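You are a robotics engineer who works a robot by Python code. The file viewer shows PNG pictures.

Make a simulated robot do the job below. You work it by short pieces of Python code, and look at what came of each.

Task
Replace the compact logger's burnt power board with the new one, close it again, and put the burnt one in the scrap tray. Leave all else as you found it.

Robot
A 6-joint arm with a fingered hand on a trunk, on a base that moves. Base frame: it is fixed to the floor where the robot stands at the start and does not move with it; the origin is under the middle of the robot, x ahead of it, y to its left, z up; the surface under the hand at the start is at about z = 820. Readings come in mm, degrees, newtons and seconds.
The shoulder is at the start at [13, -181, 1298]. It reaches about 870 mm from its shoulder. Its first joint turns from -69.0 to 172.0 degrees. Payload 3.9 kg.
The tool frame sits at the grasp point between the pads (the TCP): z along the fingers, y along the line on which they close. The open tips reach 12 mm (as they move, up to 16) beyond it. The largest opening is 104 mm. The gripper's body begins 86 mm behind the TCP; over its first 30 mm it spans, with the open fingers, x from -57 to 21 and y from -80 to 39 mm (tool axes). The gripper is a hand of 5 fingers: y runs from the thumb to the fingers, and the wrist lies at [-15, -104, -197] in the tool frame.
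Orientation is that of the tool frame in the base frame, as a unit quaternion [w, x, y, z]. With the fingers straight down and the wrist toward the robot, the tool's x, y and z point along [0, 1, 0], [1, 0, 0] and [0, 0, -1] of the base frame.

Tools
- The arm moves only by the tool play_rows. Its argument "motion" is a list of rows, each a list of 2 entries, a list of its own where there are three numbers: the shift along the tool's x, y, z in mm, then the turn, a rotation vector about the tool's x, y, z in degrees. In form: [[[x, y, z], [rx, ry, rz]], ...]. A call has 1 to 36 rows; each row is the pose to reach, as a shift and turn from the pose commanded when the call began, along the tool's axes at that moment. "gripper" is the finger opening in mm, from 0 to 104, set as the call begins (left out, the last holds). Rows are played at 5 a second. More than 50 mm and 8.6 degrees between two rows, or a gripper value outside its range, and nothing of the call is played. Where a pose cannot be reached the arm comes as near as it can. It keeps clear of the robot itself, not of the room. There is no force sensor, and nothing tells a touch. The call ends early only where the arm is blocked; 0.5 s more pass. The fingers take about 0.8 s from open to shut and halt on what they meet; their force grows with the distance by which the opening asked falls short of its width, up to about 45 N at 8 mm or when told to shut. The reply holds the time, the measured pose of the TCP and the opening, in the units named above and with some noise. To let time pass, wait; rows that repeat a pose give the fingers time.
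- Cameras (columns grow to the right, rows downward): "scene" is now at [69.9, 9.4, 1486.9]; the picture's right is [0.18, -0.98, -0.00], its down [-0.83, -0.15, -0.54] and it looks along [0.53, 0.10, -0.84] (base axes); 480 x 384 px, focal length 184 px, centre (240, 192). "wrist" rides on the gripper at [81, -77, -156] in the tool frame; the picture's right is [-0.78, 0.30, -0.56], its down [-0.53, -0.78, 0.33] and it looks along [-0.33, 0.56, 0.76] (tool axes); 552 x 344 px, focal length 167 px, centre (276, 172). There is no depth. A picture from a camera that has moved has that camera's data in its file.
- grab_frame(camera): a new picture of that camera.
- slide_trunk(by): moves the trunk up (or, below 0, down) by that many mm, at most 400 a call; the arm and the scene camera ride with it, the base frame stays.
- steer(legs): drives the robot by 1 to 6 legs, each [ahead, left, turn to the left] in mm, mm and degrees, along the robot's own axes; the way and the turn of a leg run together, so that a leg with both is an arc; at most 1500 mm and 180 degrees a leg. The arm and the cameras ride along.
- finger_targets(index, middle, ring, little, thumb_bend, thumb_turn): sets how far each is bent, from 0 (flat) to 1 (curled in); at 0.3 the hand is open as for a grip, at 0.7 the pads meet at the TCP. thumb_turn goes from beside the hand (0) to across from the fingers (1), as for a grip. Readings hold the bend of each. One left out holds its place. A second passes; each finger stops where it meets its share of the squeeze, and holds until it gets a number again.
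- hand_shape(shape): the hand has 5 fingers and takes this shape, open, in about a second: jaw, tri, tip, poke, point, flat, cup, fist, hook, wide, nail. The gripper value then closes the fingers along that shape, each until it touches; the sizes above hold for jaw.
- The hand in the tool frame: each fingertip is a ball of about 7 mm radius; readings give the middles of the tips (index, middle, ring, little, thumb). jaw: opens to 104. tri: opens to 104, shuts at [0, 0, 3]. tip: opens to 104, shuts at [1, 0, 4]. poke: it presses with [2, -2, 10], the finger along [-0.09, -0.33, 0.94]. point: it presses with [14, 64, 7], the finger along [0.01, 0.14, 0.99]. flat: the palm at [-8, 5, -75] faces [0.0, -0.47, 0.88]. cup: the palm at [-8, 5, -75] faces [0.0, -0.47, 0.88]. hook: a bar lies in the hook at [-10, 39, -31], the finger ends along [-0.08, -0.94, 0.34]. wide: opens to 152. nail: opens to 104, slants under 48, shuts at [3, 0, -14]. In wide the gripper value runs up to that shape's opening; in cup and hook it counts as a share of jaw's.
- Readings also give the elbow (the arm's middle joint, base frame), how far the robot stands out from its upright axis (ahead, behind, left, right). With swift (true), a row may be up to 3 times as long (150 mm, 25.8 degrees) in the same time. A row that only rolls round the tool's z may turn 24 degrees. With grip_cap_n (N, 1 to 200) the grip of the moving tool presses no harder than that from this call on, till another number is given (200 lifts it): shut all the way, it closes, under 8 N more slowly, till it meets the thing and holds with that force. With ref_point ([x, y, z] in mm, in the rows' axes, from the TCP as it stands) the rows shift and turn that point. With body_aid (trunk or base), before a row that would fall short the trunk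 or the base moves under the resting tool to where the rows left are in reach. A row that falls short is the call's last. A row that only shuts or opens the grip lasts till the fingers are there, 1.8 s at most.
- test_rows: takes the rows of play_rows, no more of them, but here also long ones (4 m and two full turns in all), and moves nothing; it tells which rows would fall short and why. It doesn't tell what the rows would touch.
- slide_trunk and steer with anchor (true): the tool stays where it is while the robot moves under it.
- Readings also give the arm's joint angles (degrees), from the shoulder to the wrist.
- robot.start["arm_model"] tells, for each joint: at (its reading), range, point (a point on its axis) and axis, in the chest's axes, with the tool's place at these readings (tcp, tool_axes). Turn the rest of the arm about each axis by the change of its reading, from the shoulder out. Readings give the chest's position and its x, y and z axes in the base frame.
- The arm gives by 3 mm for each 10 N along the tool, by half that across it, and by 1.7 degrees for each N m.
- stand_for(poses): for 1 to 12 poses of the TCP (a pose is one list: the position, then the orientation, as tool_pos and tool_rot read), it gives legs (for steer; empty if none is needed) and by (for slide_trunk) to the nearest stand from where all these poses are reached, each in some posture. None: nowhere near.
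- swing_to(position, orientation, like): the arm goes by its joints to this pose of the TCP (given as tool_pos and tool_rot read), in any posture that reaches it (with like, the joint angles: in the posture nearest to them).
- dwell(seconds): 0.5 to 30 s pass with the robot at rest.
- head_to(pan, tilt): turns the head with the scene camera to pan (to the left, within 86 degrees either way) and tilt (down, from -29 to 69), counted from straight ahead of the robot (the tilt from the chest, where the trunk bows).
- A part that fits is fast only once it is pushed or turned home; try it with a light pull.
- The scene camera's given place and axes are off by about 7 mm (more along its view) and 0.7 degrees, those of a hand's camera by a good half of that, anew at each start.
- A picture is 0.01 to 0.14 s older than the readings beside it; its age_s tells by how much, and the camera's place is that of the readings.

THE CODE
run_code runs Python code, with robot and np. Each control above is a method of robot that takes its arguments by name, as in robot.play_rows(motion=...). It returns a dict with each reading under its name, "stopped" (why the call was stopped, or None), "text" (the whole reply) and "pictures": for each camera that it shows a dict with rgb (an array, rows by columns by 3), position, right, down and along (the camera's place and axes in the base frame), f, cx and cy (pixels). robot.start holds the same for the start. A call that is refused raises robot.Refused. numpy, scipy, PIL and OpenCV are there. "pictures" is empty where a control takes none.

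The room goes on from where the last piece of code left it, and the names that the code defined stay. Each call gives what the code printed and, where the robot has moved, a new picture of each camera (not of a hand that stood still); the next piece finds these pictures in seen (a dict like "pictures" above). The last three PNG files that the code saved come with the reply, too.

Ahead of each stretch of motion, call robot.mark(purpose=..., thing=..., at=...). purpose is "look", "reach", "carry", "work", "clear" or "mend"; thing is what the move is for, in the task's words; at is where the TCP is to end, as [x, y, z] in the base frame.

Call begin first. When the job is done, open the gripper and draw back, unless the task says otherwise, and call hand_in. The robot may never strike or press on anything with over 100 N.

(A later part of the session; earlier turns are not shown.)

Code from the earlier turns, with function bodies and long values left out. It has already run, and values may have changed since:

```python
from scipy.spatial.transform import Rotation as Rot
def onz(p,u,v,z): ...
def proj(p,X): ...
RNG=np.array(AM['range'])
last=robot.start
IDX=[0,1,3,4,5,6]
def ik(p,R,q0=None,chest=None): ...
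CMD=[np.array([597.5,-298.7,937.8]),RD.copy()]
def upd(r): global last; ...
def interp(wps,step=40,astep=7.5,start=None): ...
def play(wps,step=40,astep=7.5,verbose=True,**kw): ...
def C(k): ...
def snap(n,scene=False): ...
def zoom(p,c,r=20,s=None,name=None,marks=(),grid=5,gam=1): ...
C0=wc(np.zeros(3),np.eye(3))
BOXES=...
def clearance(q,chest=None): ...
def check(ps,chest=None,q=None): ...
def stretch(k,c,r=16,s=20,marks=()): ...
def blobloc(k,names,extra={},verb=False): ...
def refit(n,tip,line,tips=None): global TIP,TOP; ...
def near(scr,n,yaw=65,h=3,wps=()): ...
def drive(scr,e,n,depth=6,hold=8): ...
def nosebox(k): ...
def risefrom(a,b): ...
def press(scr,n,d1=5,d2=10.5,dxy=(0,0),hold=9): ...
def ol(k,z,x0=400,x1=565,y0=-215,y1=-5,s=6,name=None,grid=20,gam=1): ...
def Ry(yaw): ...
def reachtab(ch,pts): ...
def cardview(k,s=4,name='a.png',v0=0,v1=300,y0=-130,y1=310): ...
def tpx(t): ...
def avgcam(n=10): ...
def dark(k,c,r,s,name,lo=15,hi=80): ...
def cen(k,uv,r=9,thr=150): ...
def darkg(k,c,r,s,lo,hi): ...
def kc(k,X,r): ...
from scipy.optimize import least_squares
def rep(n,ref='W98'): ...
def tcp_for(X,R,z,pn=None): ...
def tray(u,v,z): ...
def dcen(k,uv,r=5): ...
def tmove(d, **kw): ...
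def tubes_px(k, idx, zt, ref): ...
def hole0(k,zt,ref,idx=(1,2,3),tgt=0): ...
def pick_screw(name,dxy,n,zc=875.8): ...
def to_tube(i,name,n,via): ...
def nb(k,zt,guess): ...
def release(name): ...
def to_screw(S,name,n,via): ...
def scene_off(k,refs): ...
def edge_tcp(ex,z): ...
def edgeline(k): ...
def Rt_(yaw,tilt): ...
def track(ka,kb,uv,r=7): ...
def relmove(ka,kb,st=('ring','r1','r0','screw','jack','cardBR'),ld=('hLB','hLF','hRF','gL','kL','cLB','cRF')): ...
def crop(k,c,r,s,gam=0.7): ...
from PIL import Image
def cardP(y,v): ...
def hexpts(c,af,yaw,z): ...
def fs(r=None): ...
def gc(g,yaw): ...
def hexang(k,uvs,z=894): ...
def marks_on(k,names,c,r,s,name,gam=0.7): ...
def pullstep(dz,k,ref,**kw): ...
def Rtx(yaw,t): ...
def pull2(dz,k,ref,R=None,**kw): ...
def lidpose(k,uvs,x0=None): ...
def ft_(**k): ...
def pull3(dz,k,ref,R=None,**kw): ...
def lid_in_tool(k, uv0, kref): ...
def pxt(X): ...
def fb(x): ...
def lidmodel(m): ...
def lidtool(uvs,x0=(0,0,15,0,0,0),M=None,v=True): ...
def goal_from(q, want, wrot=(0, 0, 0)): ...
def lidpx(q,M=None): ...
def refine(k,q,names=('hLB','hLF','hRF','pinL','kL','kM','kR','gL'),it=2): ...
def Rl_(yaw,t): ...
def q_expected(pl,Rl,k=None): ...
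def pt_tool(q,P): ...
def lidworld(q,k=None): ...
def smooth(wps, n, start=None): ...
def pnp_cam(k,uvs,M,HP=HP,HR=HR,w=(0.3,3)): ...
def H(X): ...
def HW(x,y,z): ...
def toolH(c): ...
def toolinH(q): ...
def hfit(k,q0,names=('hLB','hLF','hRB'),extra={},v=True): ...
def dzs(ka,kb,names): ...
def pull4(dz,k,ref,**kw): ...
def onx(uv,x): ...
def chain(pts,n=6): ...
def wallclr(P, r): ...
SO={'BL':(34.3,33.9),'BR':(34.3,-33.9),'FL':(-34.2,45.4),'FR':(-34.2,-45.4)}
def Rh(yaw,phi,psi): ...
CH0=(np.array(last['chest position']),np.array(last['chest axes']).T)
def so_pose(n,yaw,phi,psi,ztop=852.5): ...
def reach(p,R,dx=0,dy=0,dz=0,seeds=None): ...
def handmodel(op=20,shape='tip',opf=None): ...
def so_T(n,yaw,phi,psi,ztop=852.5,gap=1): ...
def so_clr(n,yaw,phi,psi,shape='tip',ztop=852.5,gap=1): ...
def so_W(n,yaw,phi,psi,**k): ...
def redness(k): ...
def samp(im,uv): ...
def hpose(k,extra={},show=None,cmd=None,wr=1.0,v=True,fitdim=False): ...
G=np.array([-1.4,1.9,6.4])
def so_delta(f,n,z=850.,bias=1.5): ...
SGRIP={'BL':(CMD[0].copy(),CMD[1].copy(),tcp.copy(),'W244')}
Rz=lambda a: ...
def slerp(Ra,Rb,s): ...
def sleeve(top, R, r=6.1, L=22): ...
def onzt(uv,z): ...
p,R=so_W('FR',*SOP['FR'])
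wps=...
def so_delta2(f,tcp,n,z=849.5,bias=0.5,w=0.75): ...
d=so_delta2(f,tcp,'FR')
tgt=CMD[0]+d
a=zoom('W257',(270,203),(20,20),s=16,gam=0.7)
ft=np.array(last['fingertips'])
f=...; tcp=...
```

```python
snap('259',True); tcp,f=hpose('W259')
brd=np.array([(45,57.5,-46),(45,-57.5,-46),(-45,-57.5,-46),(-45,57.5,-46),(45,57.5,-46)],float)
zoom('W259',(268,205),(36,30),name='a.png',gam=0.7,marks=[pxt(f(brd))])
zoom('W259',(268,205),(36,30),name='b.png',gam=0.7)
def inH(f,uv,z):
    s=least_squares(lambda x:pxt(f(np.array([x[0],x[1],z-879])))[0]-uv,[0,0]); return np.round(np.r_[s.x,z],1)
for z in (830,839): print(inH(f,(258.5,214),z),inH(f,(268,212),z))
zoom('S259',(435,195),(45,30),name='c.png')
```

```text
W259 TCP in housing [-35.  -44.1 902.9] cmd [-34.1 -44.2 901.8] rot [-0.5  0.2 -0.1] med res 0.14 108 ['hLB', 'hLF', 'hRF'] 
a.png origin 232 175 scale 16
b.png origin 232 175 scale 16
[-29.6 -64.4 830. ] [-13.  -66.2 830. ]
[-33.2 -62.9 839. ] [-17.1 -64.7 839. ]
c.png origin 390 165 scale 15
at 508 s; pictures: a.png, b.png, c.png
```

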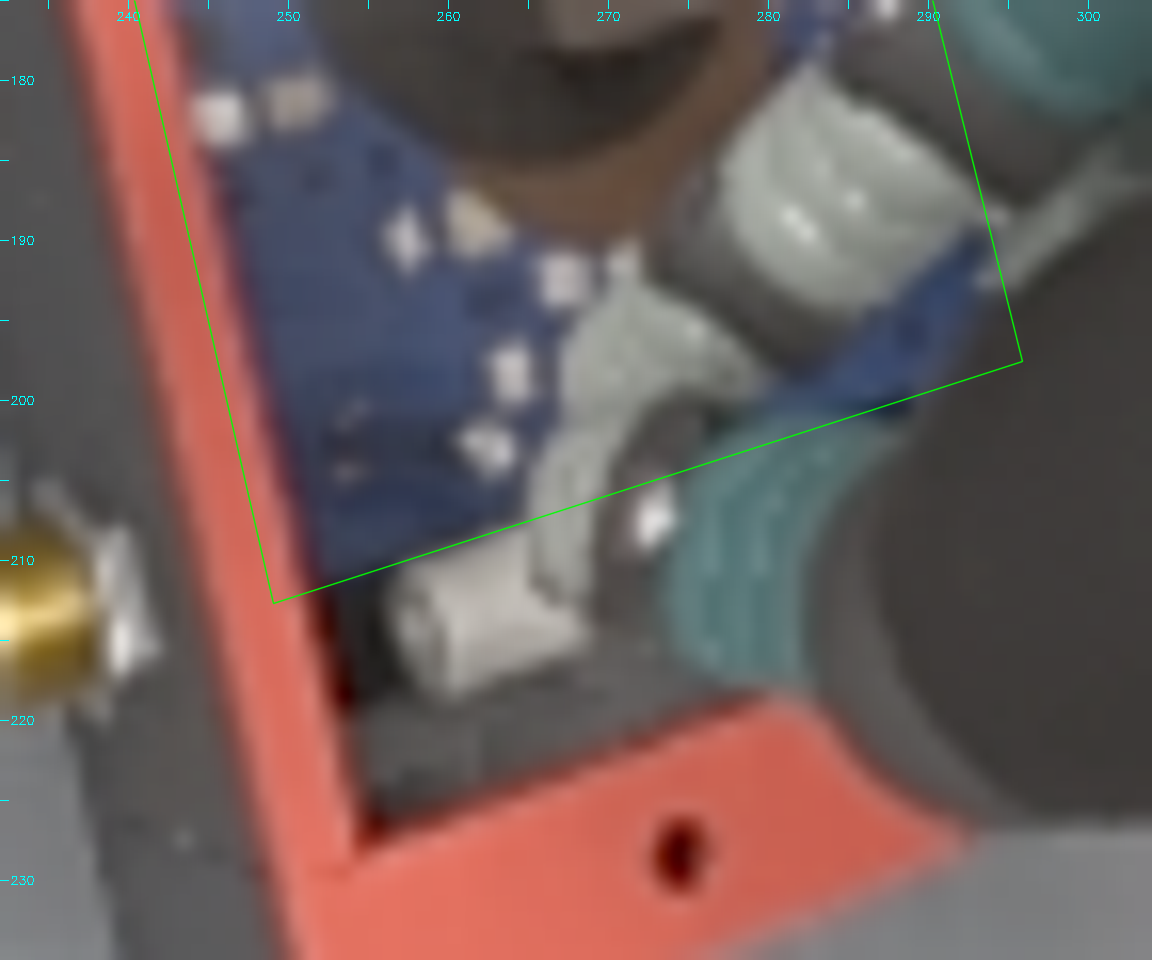

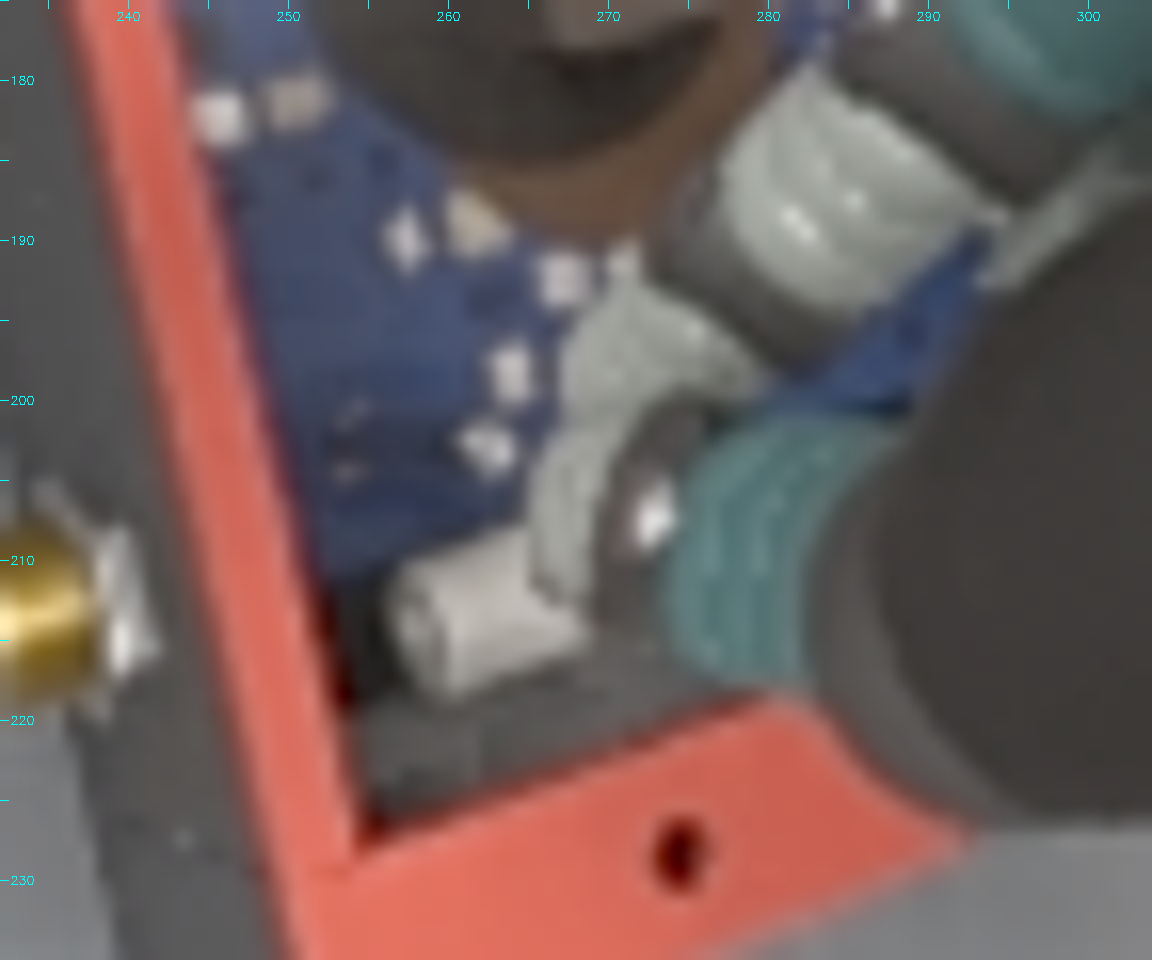

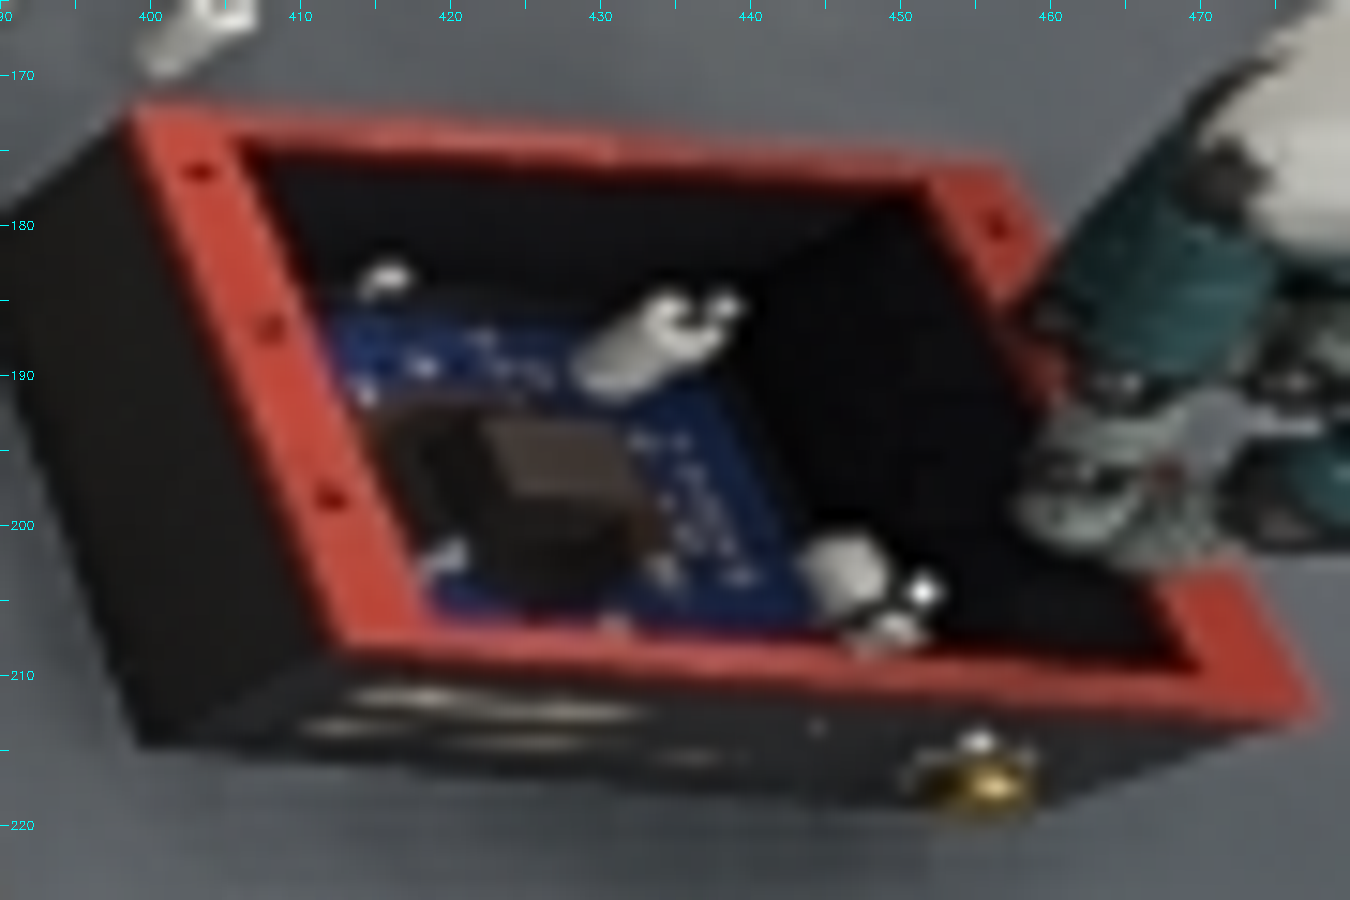

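```python
for yaw in (52,56,60,64):
    print(yaw,[[so_clr('BR',yaw,ph,ps,ztop=849) for ph in (-20,-25,-30,-35,-40)] for ps in (0,4)])
```

```text
52 [[1.6, 3.5, 5.5, 6.9, 6.9], [-0.9, 0.7, 2.6, 4.7, 6.8]]
56 [[1.7, 3.7, 5.9, 8.2, 8.0], [-0.8, 1.0, 3.1, 5.4, 7.7]]
60 [[1.8, 4.0, 6.3, 8.8, 9.1], [-0.7, 1.3, 3.6, 6.1, 8.7]]
64 [[2.0, 4.4, 6.0, 6.7, 7.6], [-0.6, 1.7, 4.3, 7.0, 9.7]]
at 508 s; pictures: none, as the robot has not moved
```

```python
p,R=so_W('BR',60,-33,0,ztop=849,gap=3); print(p)
p0,R0=CMD[0].copy(),CMD[1].copy()
wps=[((p0+p)/2*[1,1,0]+[0,0,906],slerp(R0,R,.6)),(p+[0,0,42],R)]
print(check(interp(wps+[(p,R)])))
robot.mark(purpose='reach',thing='back-right standoff',at=[float(v) for v in p])
play(smooth(wps,10),astep=8.4,gripper=22); fs()
snap('260'); tcp,f=hpose('W260',show='a.png'); print(so_delta2(f,tcp,'BR',z=848.5,bias=0,w=0),so_delta2(f,tcp,'BR',z=848.5,bias=0))
```

```text
[ 508.39 -139.58  851.26]
(0.0, 19.5, [21, 57, 73, 88, -63, -97], (8, 'logger', 13))
t 510.3 stop None pos [ 507.4 -138.   894.5] err [-1.   1.6  1.2] rerr [ 0.1 -0.2  0.1] w 18.8 q [18.4, 62.7, 0.0, 79.3, 91.8, -62.4, -90.7]
t 510.3 p [507.4, -138.0, 894.5] w 18.8 bend [0.61, 0.93, 0.95, 0.96, 0.63, 1.0] I [ 1.1 17.9  3.1] M [ -9.1  -3.7 -46.2] T [  0.2 -18.4   4.5]
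W260 TCP in housing [ 30.9 -32.5 895.3] cmd [ 33.2 -32.9 893.3] rot [0.3 0.1 0.1] med res 0.29 142 ['hLF', 'hRF'] 
a.png origin 190 125 scale 7
[ -1.64  -0.66 -42.17] [ -0.71  -0.64 -42.87]
at 510 s; pictures: scene, wrist, a.png
```

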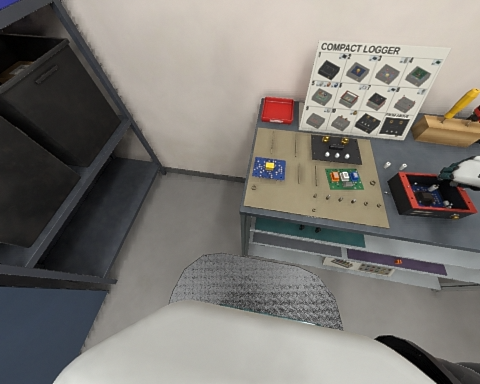

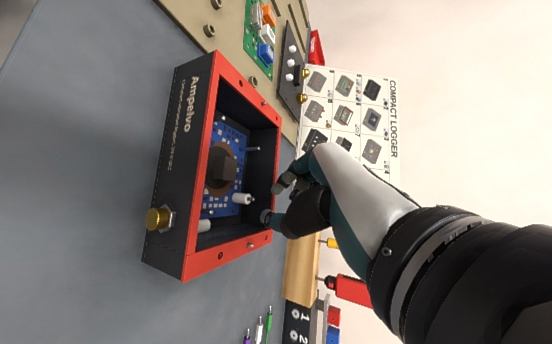

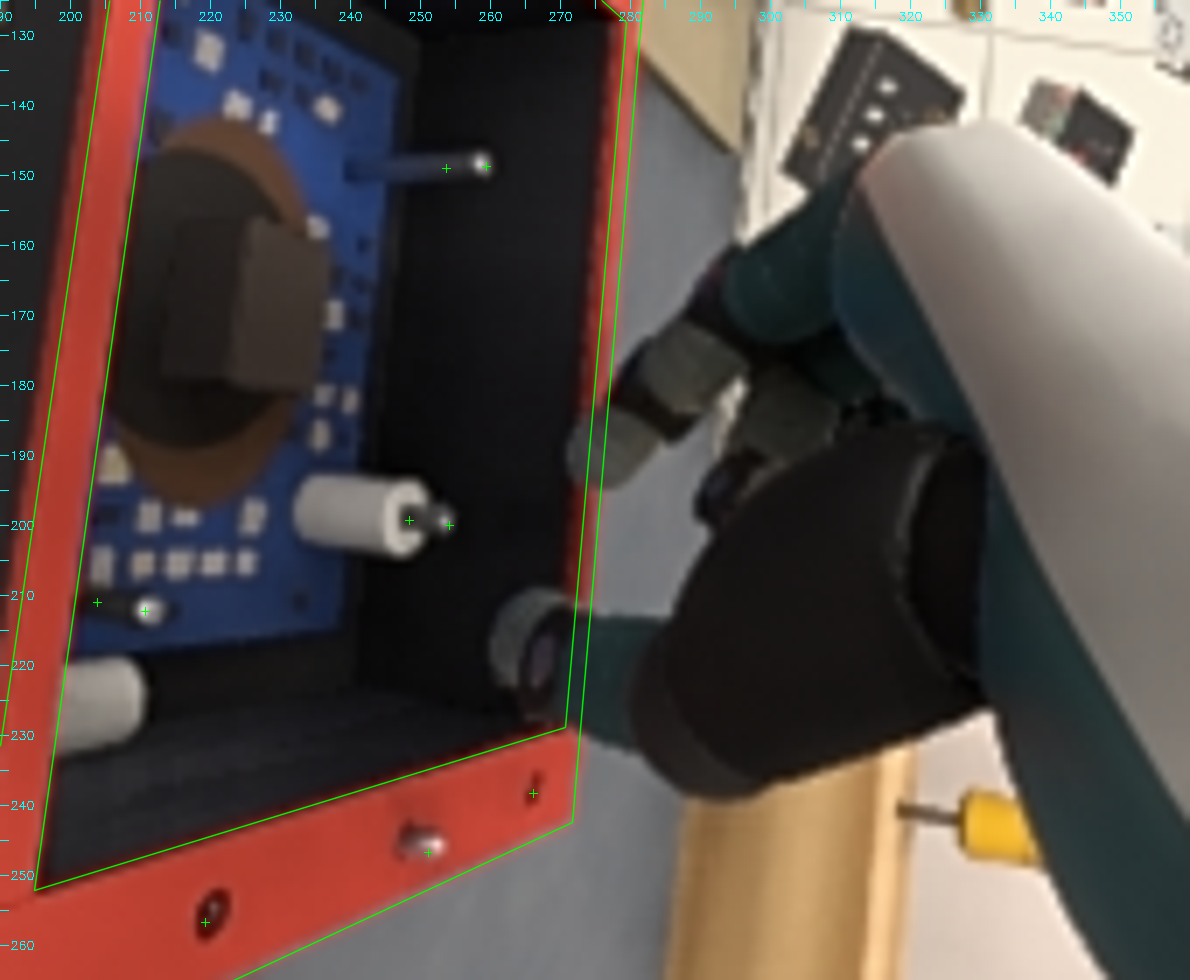

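```python
d=so_delta2(f,tcp,'BR',z=848.5,bias=0,w=0.2); tgt=CMD[0]+d
play(smooth([(tgt+[0,0,24],CMD[1]),(tgt,CMD[1])],7)); fs()
snap('261'); tcp,f=hpose('W261'); print(so_delta2(f,tcp,'BR',z=848.5,bias=0,w=0))
zoom('W261',(273,203),(30,30),name='b.png',gam=0.7)
```

```text
t 512.0 stop None pos [ 506.2 -138.   852. ] err [-0.8  2.2  1.1] rerr [ 0.2 -0.3  0.2] w 18.8 q [18.2, 58.4, 0.0, 75.1, 90.0, -61.3, -95.5]
t 512.0 p [506.2, -138.0, 852.0] w 18.8 bend [0.61, 0.93, 0.95, 0.96, 0.63, 1.0] I [ 1.1 17.9  3.1] M [ -9.1  -3.7 -46.2] T [  0.2 -18.4   4.5]
W261 TCP in housing [ 30.8 -33.1 851.9] cmd [ 31.7 -33.5 850.9] rot [-0.2  0.3 -0.3] med res 0.27 111 ['hRF'] 
[-1.5  -0.25  1.18]
b.png origin 243 173 scale 16
at 512 s; pictures: scene, wrist, b.png
```

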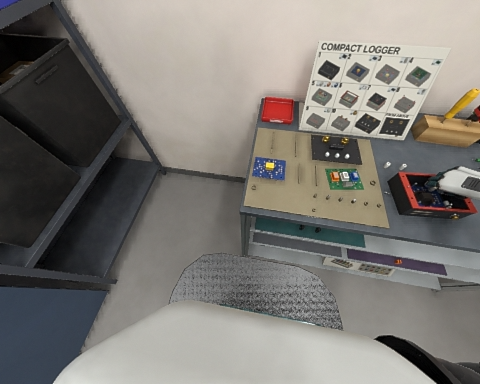

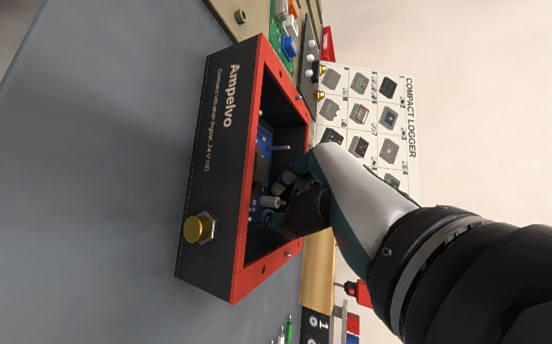

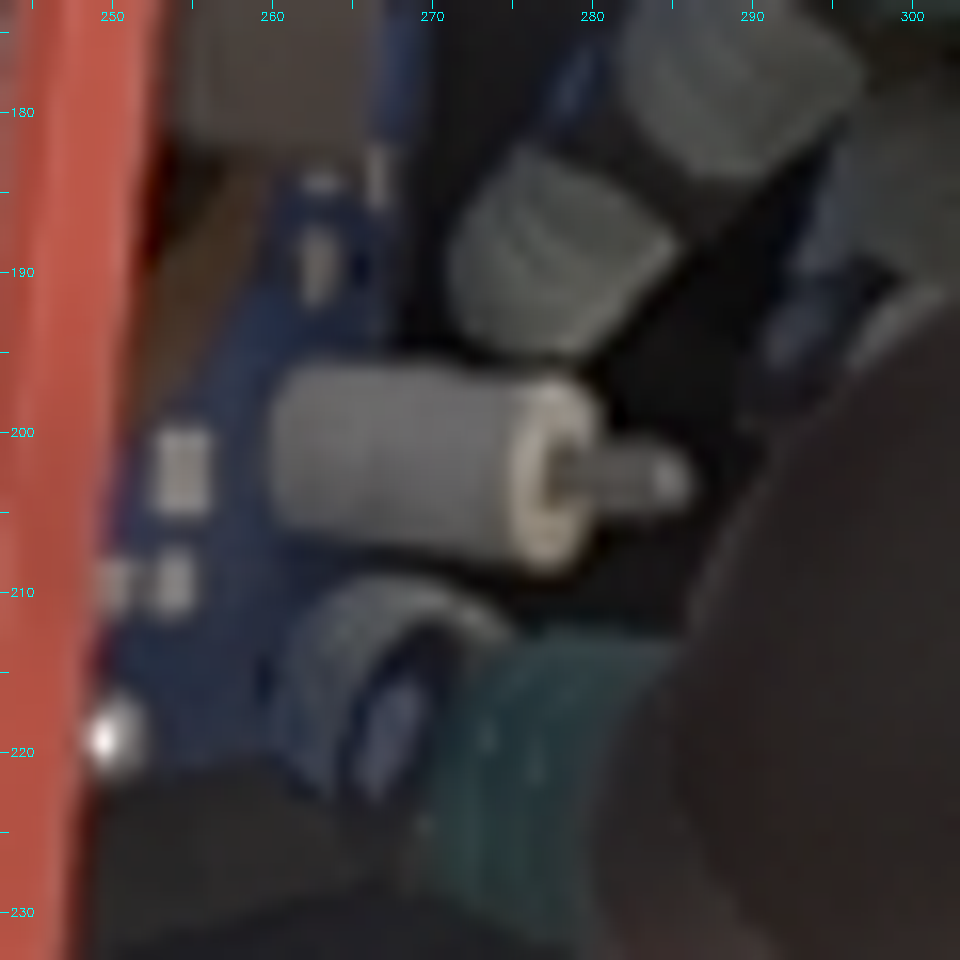

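```python
play([(CMD[0]+[-0.7,0,0.2],CMD[1])],gripper=0,grip_cap_n=4); fs()
snap('262'); tcp,f=hpose('W262'); a=zoom('W262',(270,203),(20,20),s=16,gam=0.7)
SGRIP['BR']=(CMD[0].copy(),CMD[1].copy(),tcp.copy(),'W262')
ft=np.array(last['fingertips'])
if ft[0,1]-ft[4,1]>20:
    robot.mark(purpose='carry',thing='back-right standoff',at=[615,-120,838])
    p0=CMD[0].copy()
    play([(p0+[0,0,z],CMD[1]) for z in (2,6,12,18,23,26)]); fs()
    snap('263'); tcp,f=hpose('W263'); b=zoom('W263',(270,203),(20,20),s=16,gam=0.7)
    Image.fromarray(np.hstack([a,b])).save('a.png')
```

```text
t 513.8 stop None pos [ 505.8 -138.2  851.6] err [-0.5  2.   0.5] rerr [ 0.2 -0.3  0.2] w 5.9 q [18.2, 58.5, 0.0, 75.1, 90.0, -61.4, -95.5]
t 513.8 p [505.8, -138.2, 851.6] w 5.9 bend [0.65, 0.98, 0.99, 1.0, 0.68, 1.0] I [ 0.8 11.9  4.1] M [ -8.4  -2.7 -53.5] T [ -0.1 -11.2   4. ]
W262 TCP in housing [ 30.7 -33.4 852.4] cmd [ 31.  -33.4 851.1] rot [-0.4  0.2 -0.4] med res 0.29 116 ['hLF', 'hRB', 'hRF'] 
t 515.3 stop None pos [ 503.9 -139.1  878.2] err [-2.4  1.1  1.1] rerr [ 0.2 -0.3  0.2] w 6.0 q [17.7, 61.6, 0.0, 77.8, 91.8, -61.6, -92.7]
t 515.3 p [503.9, -139.1, 878.2] w 6.0 bend [0.65, 0.98, 0.99, 1.0, 0.68, 1.0] I [ 0.8 11.9  4.1] M [ -8.4  -2.7 -53.5] T [ -0.1 -11.2   4. ]
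W263 TCP in housing [ 28.1 -33.1 878.4] cmd [ 31.  -33.4 877.1] rot [ 0.4 -0.   0.2] med res 0.27 133 ['hLF', 'hRB', 'hRF']
at 515 s; pictures: scene, wrist, a.png
```

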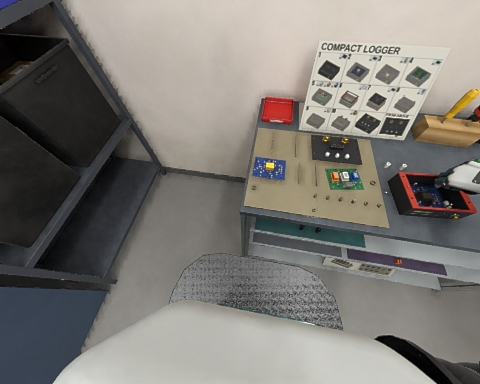

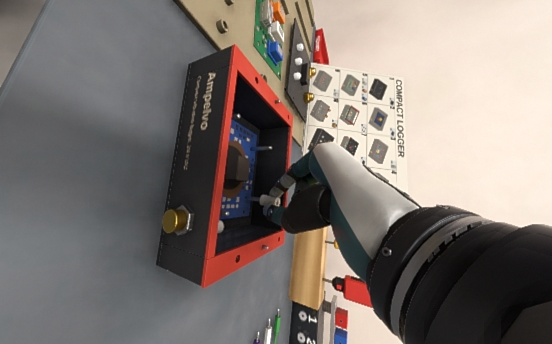

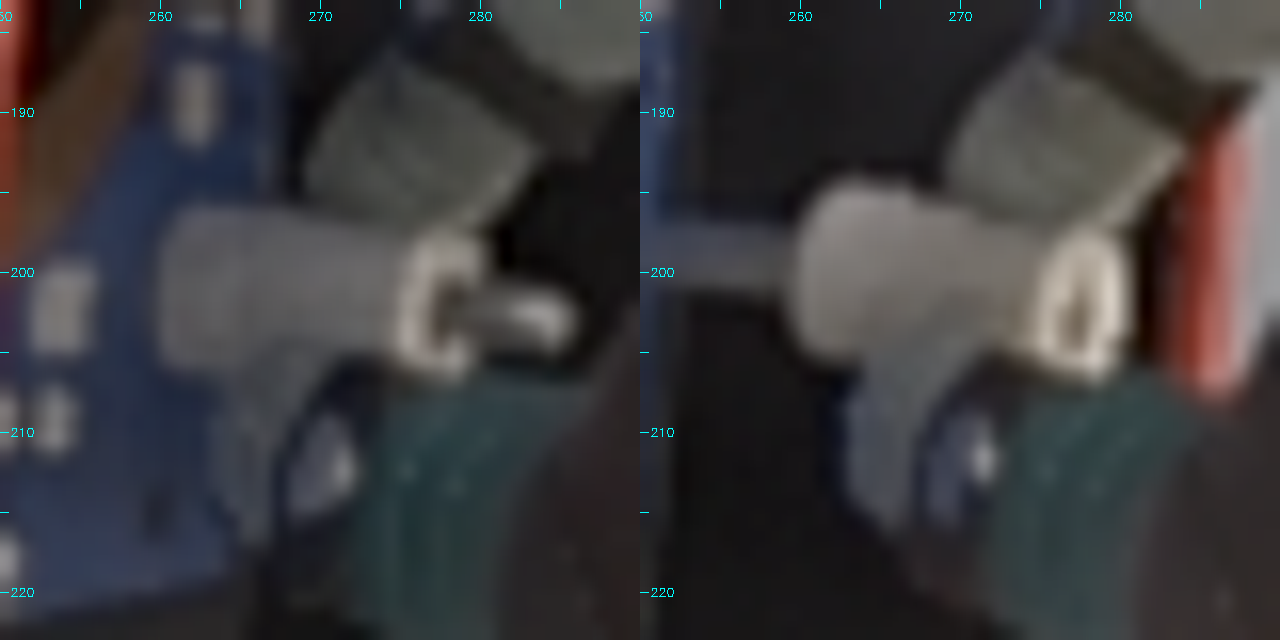

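```python
p0,R0=CMD[0].copy(),CMD[1].copy(); R1=Rz(-30)@R0
wps=[(p0+[1.5,0.3,2],R0),(p0+[2,0.3,6],R0),(p0+[2,0.3,11],R0),(p0+[2,0.3,18],R0)]
w2=[(p0+[6,0,34],R0),(np.array([585,-128,914.]),slerp(R0,R1,.7)),(np.array([618,-122,890.]),R1),(np.array([620,-122,845.]),R1)]
print(check(interp(wps+w2)))
play(wps+smooth(w2,12,start=wps[-1])); fs()
snap('264'); b=zoom('W264',(270,203),(20,20),s=16,gam=0.7)
a=zoom('W264',(270,203),(20,20),s=16,gam=0.7,marks=sleeve(onzt((277.4,202.3),2.),CMD[1],r=6.4))
Image.fromarray(np.hstack([a,b])).save('a.png')
```

```text
(0.0, 49.1, [41, 33, 60, 40, -55, -65], (-2, 'logger', 14))
t 519.0 stop None pos [ 618.4 -120.8  846.3] err [-1.6  1.2  1.3] rerr [0.4 0.1 0.1] w 0.1 q [39.3, 33.8, 0.0, 62.6, 39.8, -55.7, -63.5]
t 519.0 p [618.4, -120.8, 846.3] w 0.1 bend [0.69, 0.96, 0.98, 0.99, 0.7, 1.0] I [1.8 3.3 4.4] M [ -8.4  -3.2 -51.7] T [-1.4 -7.9  4.9]
at 519 s; pictures: scene, wrist, a.png
```

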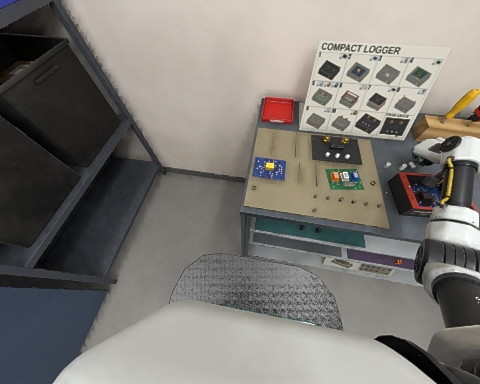

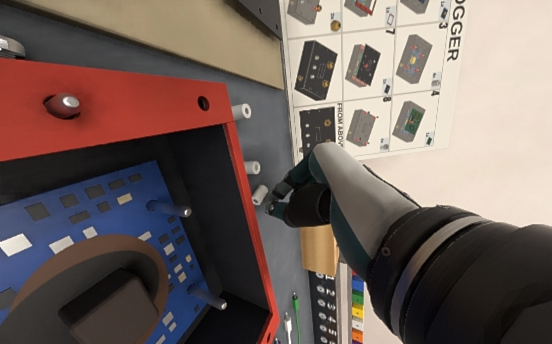

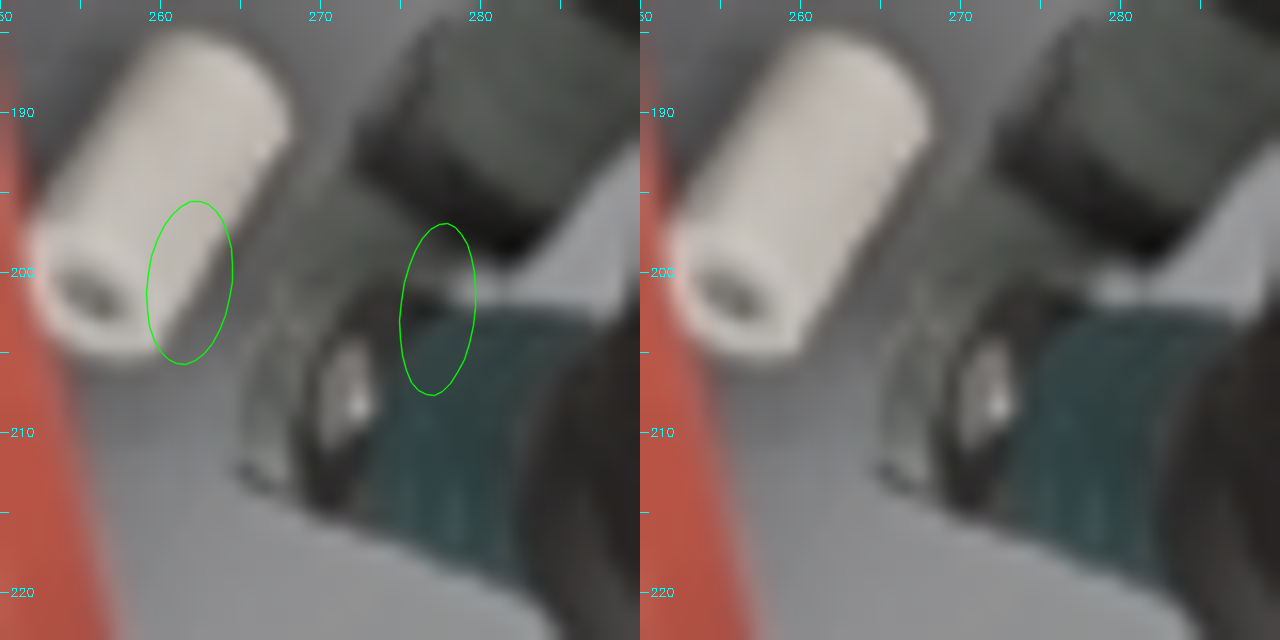

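```python
snap('265',True)
p=C('W265')
A=onz(p,255.9,201.4,826.5); B=onz(p,263.3,190.3,826.5); print(A,B,np.linalg.norm(A-B),np.degrees(np.arctan2(*(B-A)[1::-1])))
def cylpx(cam,c,ax,r=6.5,L=22):
    ax=np.array(ax,float); ax/=np.linalg.norm(ax); a=np.cross(ax,[0.01,0.02,1]); a/=np.linalg.norm(a); b=np.cross(ax,a); th=np.linspace(0,2*np.pi,30)
    o=r*(np.outer(np.cos(th),a)+np.outer(np.sin(th),b))
    return [proj(cam,c+o+ax*L/2),proj(cam,c+o-ax*L/2)]
zoom('W265',(260,195),(22,18),name='a.png',marks=cylpx(p,(A+B)/2,B-A))
zoom('S265',(405,165),(35,25),name='b.png',marks=cylpx(C('S265'),(A+B)/2,B-A))
print(BOXES)
```

```text
[ 608.3  -119.55  826.5 ] [ 627.23 -113.14  826.5 ] 19.981405546944597 18.731074843980903
a.png origin 238 177 scale 27
b.png origin 370 140 scale 20
{'bench': ([320, -1000, 700], [930, 485, 826]), 'logger': ([412, -205, 820], [548, -12, 906]), 'block': ([750, -357, 820], [832, -165, 889]), 'yellow': ([780, -235, 880], [812, -203, 1016]), 'wall': ([925, -1000, 0], [1200, 1000, 2000])}
at 520 s; pictures: a.png, b.png
```

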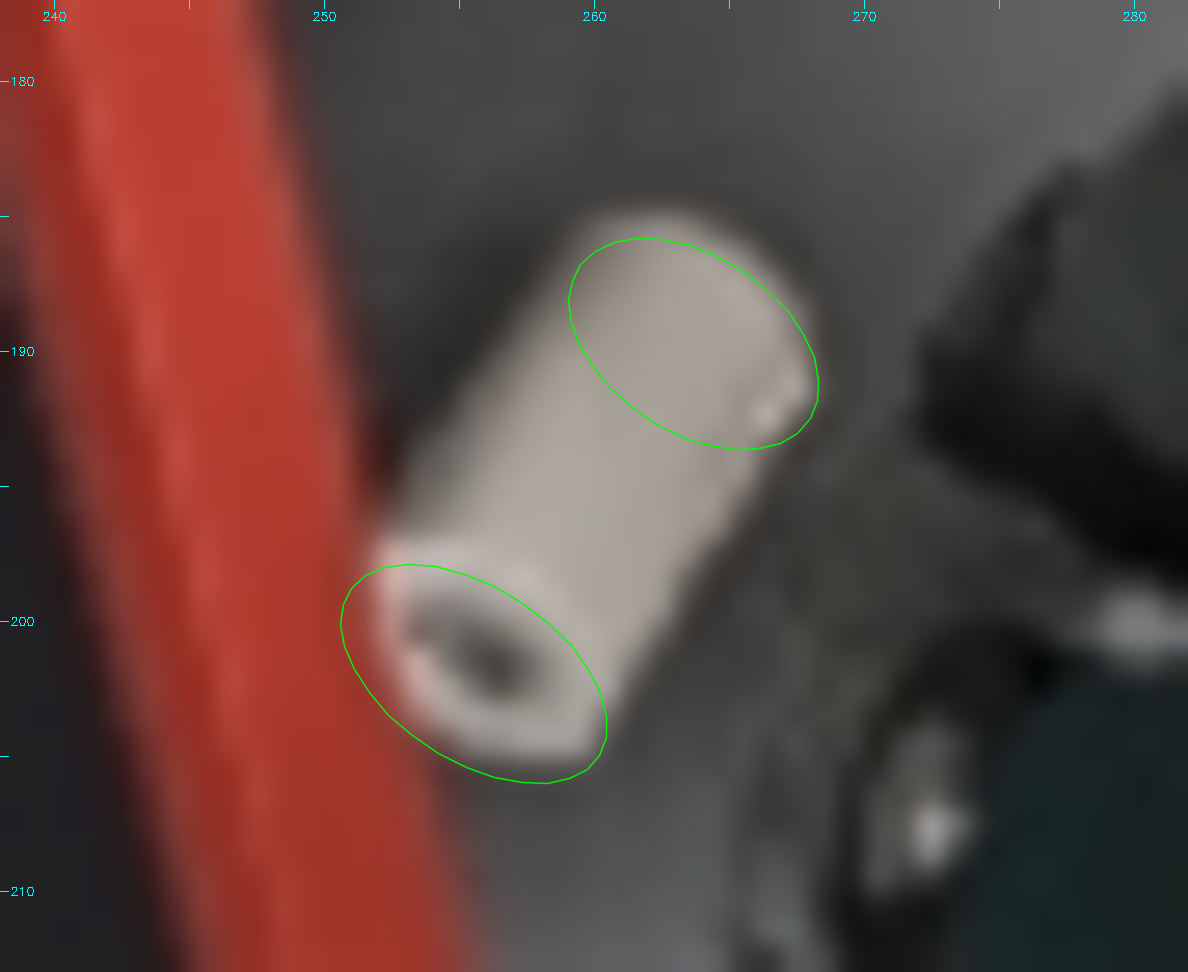

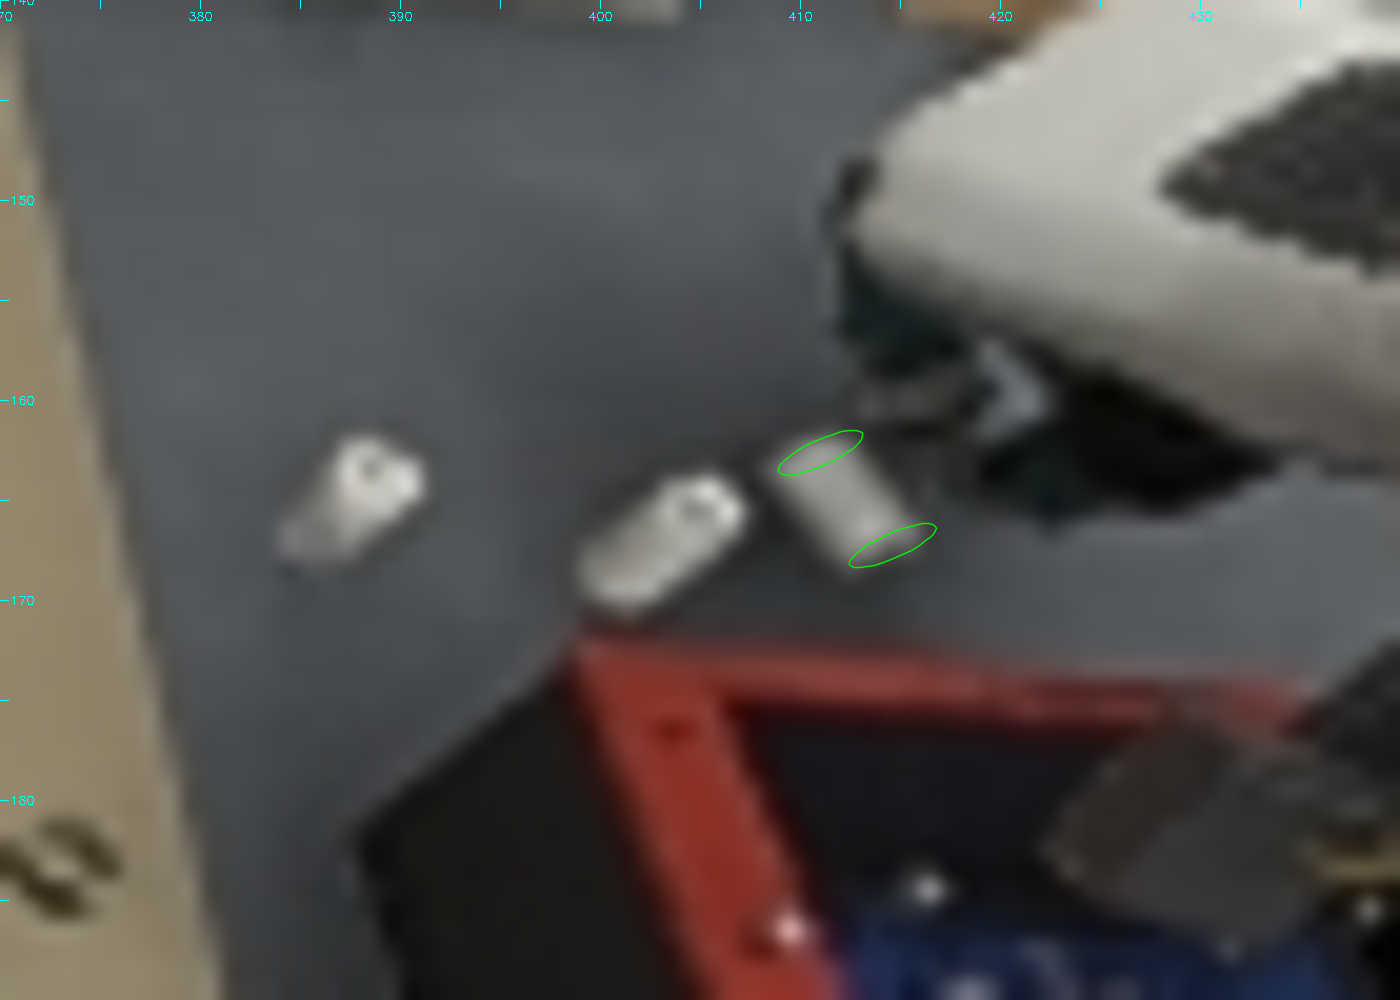

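```python
BOXES['logger']=([402,-205,820],[545,-12,884])
p=C('S265')
for n,uv in dict(BL=(263,97.5),BR=(293.5,98.5),FR=(292.5,121.5),FL=(261.7,119)).items(): print(n,np.round(onz(p,*uv,845)))
zoom('S265',(278,110),(30,24),name='a.png')
def q4(R): x,y,z,w=Rot.from_matrix(R).as_quat(); return [float(w),float(x),float(y),float(z)]
for yaw,psi in [(0,0),(0,-15),(0,-25),(-45,0),(-90,0)]:
    r=robot.stand_for(poses=[[830.,400.,850.]+q4(Rh(yaw,0,psi)),[830.,400.,890.]+q4(Rh(yaw,0,psi))]); print(yaw,psi,r['text'][:300])
```

```text
BL [914. 478. 845.]
BR [927. 336. 845.]
FR [766. 335. 845.]
FL [762. 466. 845.]
a.png origin 248 86 scale 20
0 0 legs: [[300.0, 375.0, 0.0]]
by: 0.0
0 -15 legs: [[0.0, 0.0, 30.0]]
by: -300.0
0 -25 legs: [[0.0, 0.0, 15.0]]
by: -300.0
-45 0 legs: [[300.0, 375.0, 0.0]]
by: 0.0
-90 0 legs: [[375.0, 375.0, 0.0]]
by: 0.0
at 520 s; pictures: scene, wrist, a.png
```

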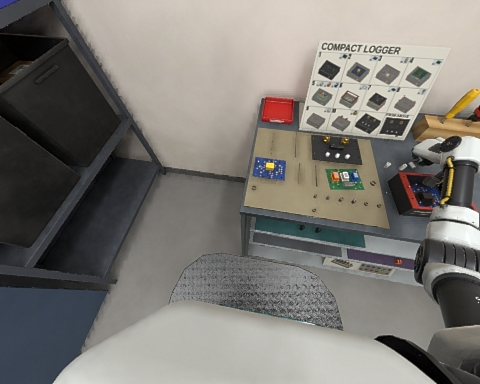

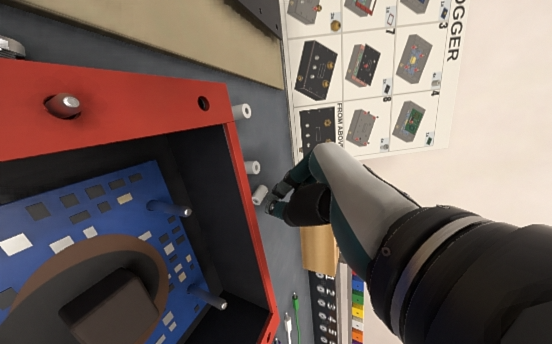

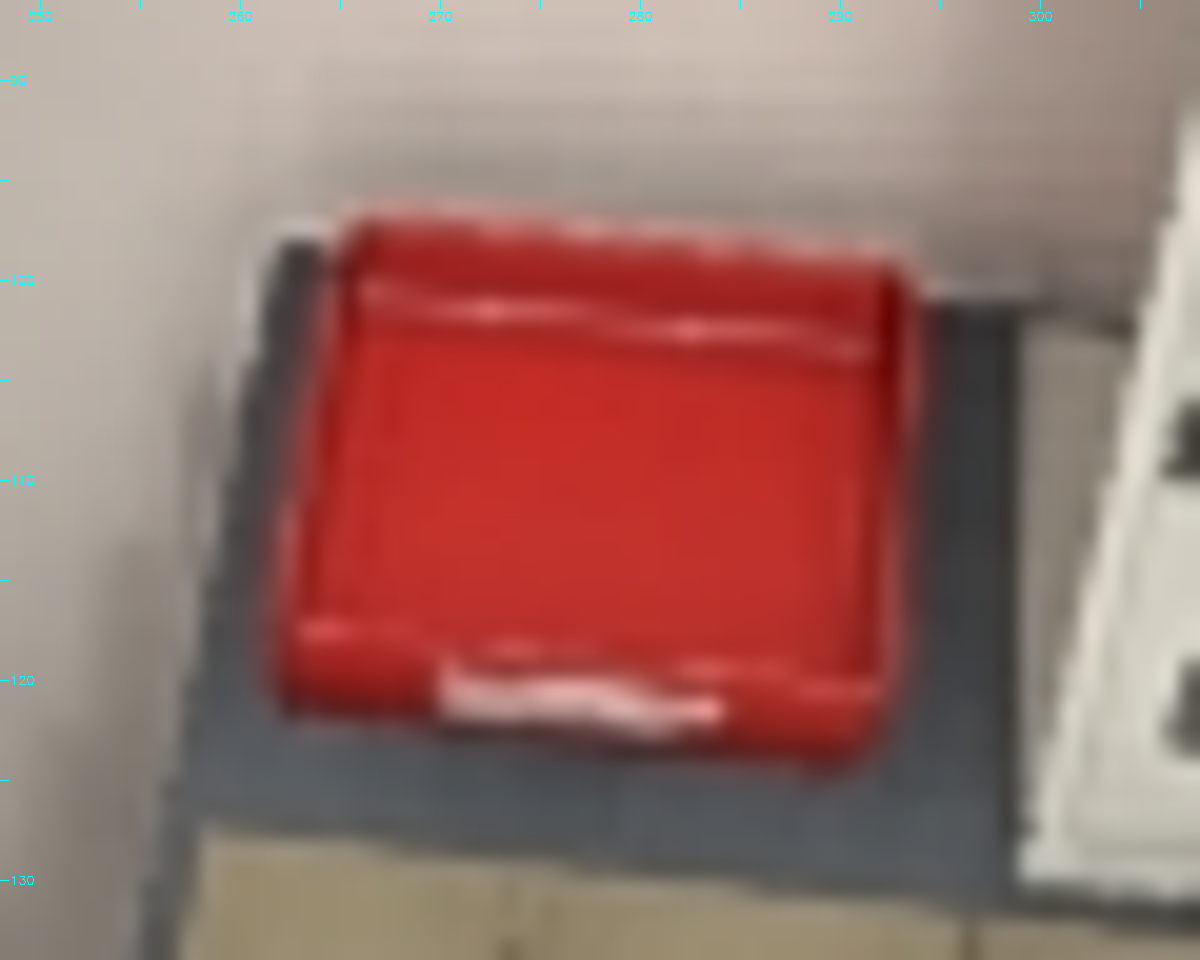

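```python
B0=np.array([-13.4,414.1,0.])
def chest_at(bx,by,hd,dz=0):
    Rb=Rz(hd-0.1); return (np.array([bx,by,dz])+Rb@(CH0[0]-B0),Rb@CH0[1])
def reach2(p,R,ch,seeds=([34,29,0,85,-10,-100,68],[34,29,0,85,40,-80,-30],[50,40,0,40,0,-70,40])):
    best=None
    for s in seeds:
        q,e=ik(np.array(p,float),R,np.array(s,float),ch); m=np.min(np.minimum(q-RNG[:,0],RNG[:,1]-q)[IDX])
        if best is None or e<best[0]-0.5 or (e<0.5 and m>best[1]): best=(e,m,q)
        if e<0.5 and m>5: break
    return round(best[0]),round(best[1]),np.round(best[2]).astype(int)[IDX].tolist(),clearance(best[2],ch)
for hd in (30,45,60,75):
    for yaw in (0,20):
        print(hd,yaw,reach2((826,402,838),Ry(yaw),chest_at(-13,414,hd)),reach2((826,402,880),Ry(yaw),chest_at(-13,414,hd))[:2])
for hd in (0,15,30,45,60):
    print('new',hd,[reach2((510,405,852),Ry(yaw),chest_at(-13,414,hd))[:2] for yaw in (0,-90,90)])
for yaw in (0,-90):
  for ps in (0,-4):
    for op in (28,36):
        R=Rh(yaw,0,ps); Mh=handmodel(op,'tri'); P=Mh[:,:3]@R.T+[0,0,846]; print(yaw,ps,op,wallclr(P,Mh[:,3]).reshape(5,-1).min(1).round(1) if len(P)%5==0 else wallclr(P,Mh[:,3]).min())
```

```text
30 0 (11, 7, [71, 13, 9, -10, -41, 25], (83, 'wall', 13)) (3, 7)
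30 20 (13, 11, [71, 17, 13, 11, -43, -8], (80, 'wall', 13)) (6, 11)
45 0 (0, 43, [48, 32, 45, 7, -60, 27], (72, 'wall', 13)) (0, 48)
45 20 (0, 43, [48, 36, 45, 25, -58, 0], (66, 'wall', 13)) (0, 49)
60 0 (0, 56, [14, 59, 65, 31, -59, 47], (72, 'wall', 13)) (0, 52)
60 20 (0, 62, [10, 64, 64, 50, -50, 23], (66, 'wall', 13)) (0, 64)
75 0 (36, 22, [-44, 88, 57, 80, -29, 63], (37, 'wall', 13)) (51, 32)
75 20 (26, 0, [-61, 98, 44, 164, -22, -20], (40, 'wall', 13)) (41, 0)
new 0 [(69, 0), (96, 0), (0, 4)]
new 15 [(3, 0), (7, 0), (0, 5)]
new 30 [(0, 20), (40, 0), (0, 23)]
new 45 [(0, 13), (88, 0), (24, 28)]
new 60 [(44, 7), (43, 0), (108, 0)]
0 0 28 [ 7.   9.6  0.  28.3 21.7]
0 0 36 [ 5.   7.5 -2.  28.3 21.7]
0 -4 28 [ 8.9  6.2  1.7 32.2 22. ]
0 -4 36 [ 6.9  4.2 -0.3 32.2 22. ]
-90 0 28 [19.6 21.5 12.6 22.2 10.6]
-90 0 36 [17.6 19.7 10.6 22.2 10.6]
-90 -4 28 [21.5 17.5 14.3 22.4 11.1]
-90 -4 36 [19.5 15.6 12.3 22.4 11.1]
at 520 s; pictures: none, as the robot has not moved
```

```python
RP=Rz(4.6)@Rh(0,0,-3)
tg=HW(-2,0,846)
robot.mark(purpose='reach',thing='burnt power board',at=[float(v) for v in tg])
p0,R0=CMD[0].copy(),CMD[1].copy()
wps=[(p0+[3,0,30],R0),(p0+[-5,0,62],slerp(R0,RP,.25)),(np.array([540,-113,915.]),slerp(R0,RP,.8)),(tg+[0,0,60],RP)]
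print(check(interp(wps+[(tg,RP)])))
play(smooth(wps,12),astep=8.4)
upd(robot.hand_shape(shape='tri')); fs()
play(smooth([(tg+[0,0,50],RP)],3),gripper=32,grip_cap_n=200); fs()
snap('266'); tcp,f=hpose('W266')
def tbox(f,c=(0,0),a=10.5,b=14,z0=833,z1=849.5):
    return [pxt(f(np.array([(c[0]+sx*a,c[1]+sy*b,z-879) for sx,sy in ((1,1),(1,-1),(-1,-1),(-1,1),(1,1))]))) for z in (z0,z1)]
zoom('W266',(268,203),(45,40),name='a.png',gam=0.7,marks=tbox(f))
```

```text
(0.0, 44.6, [5, 60, 92, 63, -53, -3], (34, 'logger', 13))
t 522.7 stop None pos [ 468.3 -109.9  906.3] err [-2.4 -0.3  0.3] rerr [-0.  -0.2  0. ] w 0.1 q [-0.2, 74.0, 0.0, 98.6, 70.0, -48.7, 5.4]
t 523.6 p [468.0, -110.4, 906.4] w 96.4 bend [0.33, 0.32, 0.95, 0.96, 0.34, 0.98] I [ 5.4 55.2  3.8] M [-9.6 57.4  3.2] T [  0.8 -58.    1.7]
t 524.8 stop None pos [ 468.8 -109.2  897.3] err [-1.9  0.4  1.3] rerr [ 0.1 -0.2  0. ] w 37.4 q [0.7, 71.7, 0.0, 97.8, 68.7, -49.7, 4.1]
t 524.8 p [468.8, -109.2, 897.3] w 37.4 bend [0.56, 0.56, 0.95, 0.96, 0.53, 1.0] I [ 9.  25.8  3.7] M [-9.3 25.7  3.9] T [ -0.3 -25.1   2.4]
W266 TCP in housing [ -3.6  -1.  897.7] cmd [ -2.  -0. 896.] rot [-0.1 -0.1  0. ] med res 0.11 114 ['hLB', 'hLF', 'hRF'] 
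a.png origin 223 163 scale 12
at 525 s; pictures: scene, wrist, a.png
```

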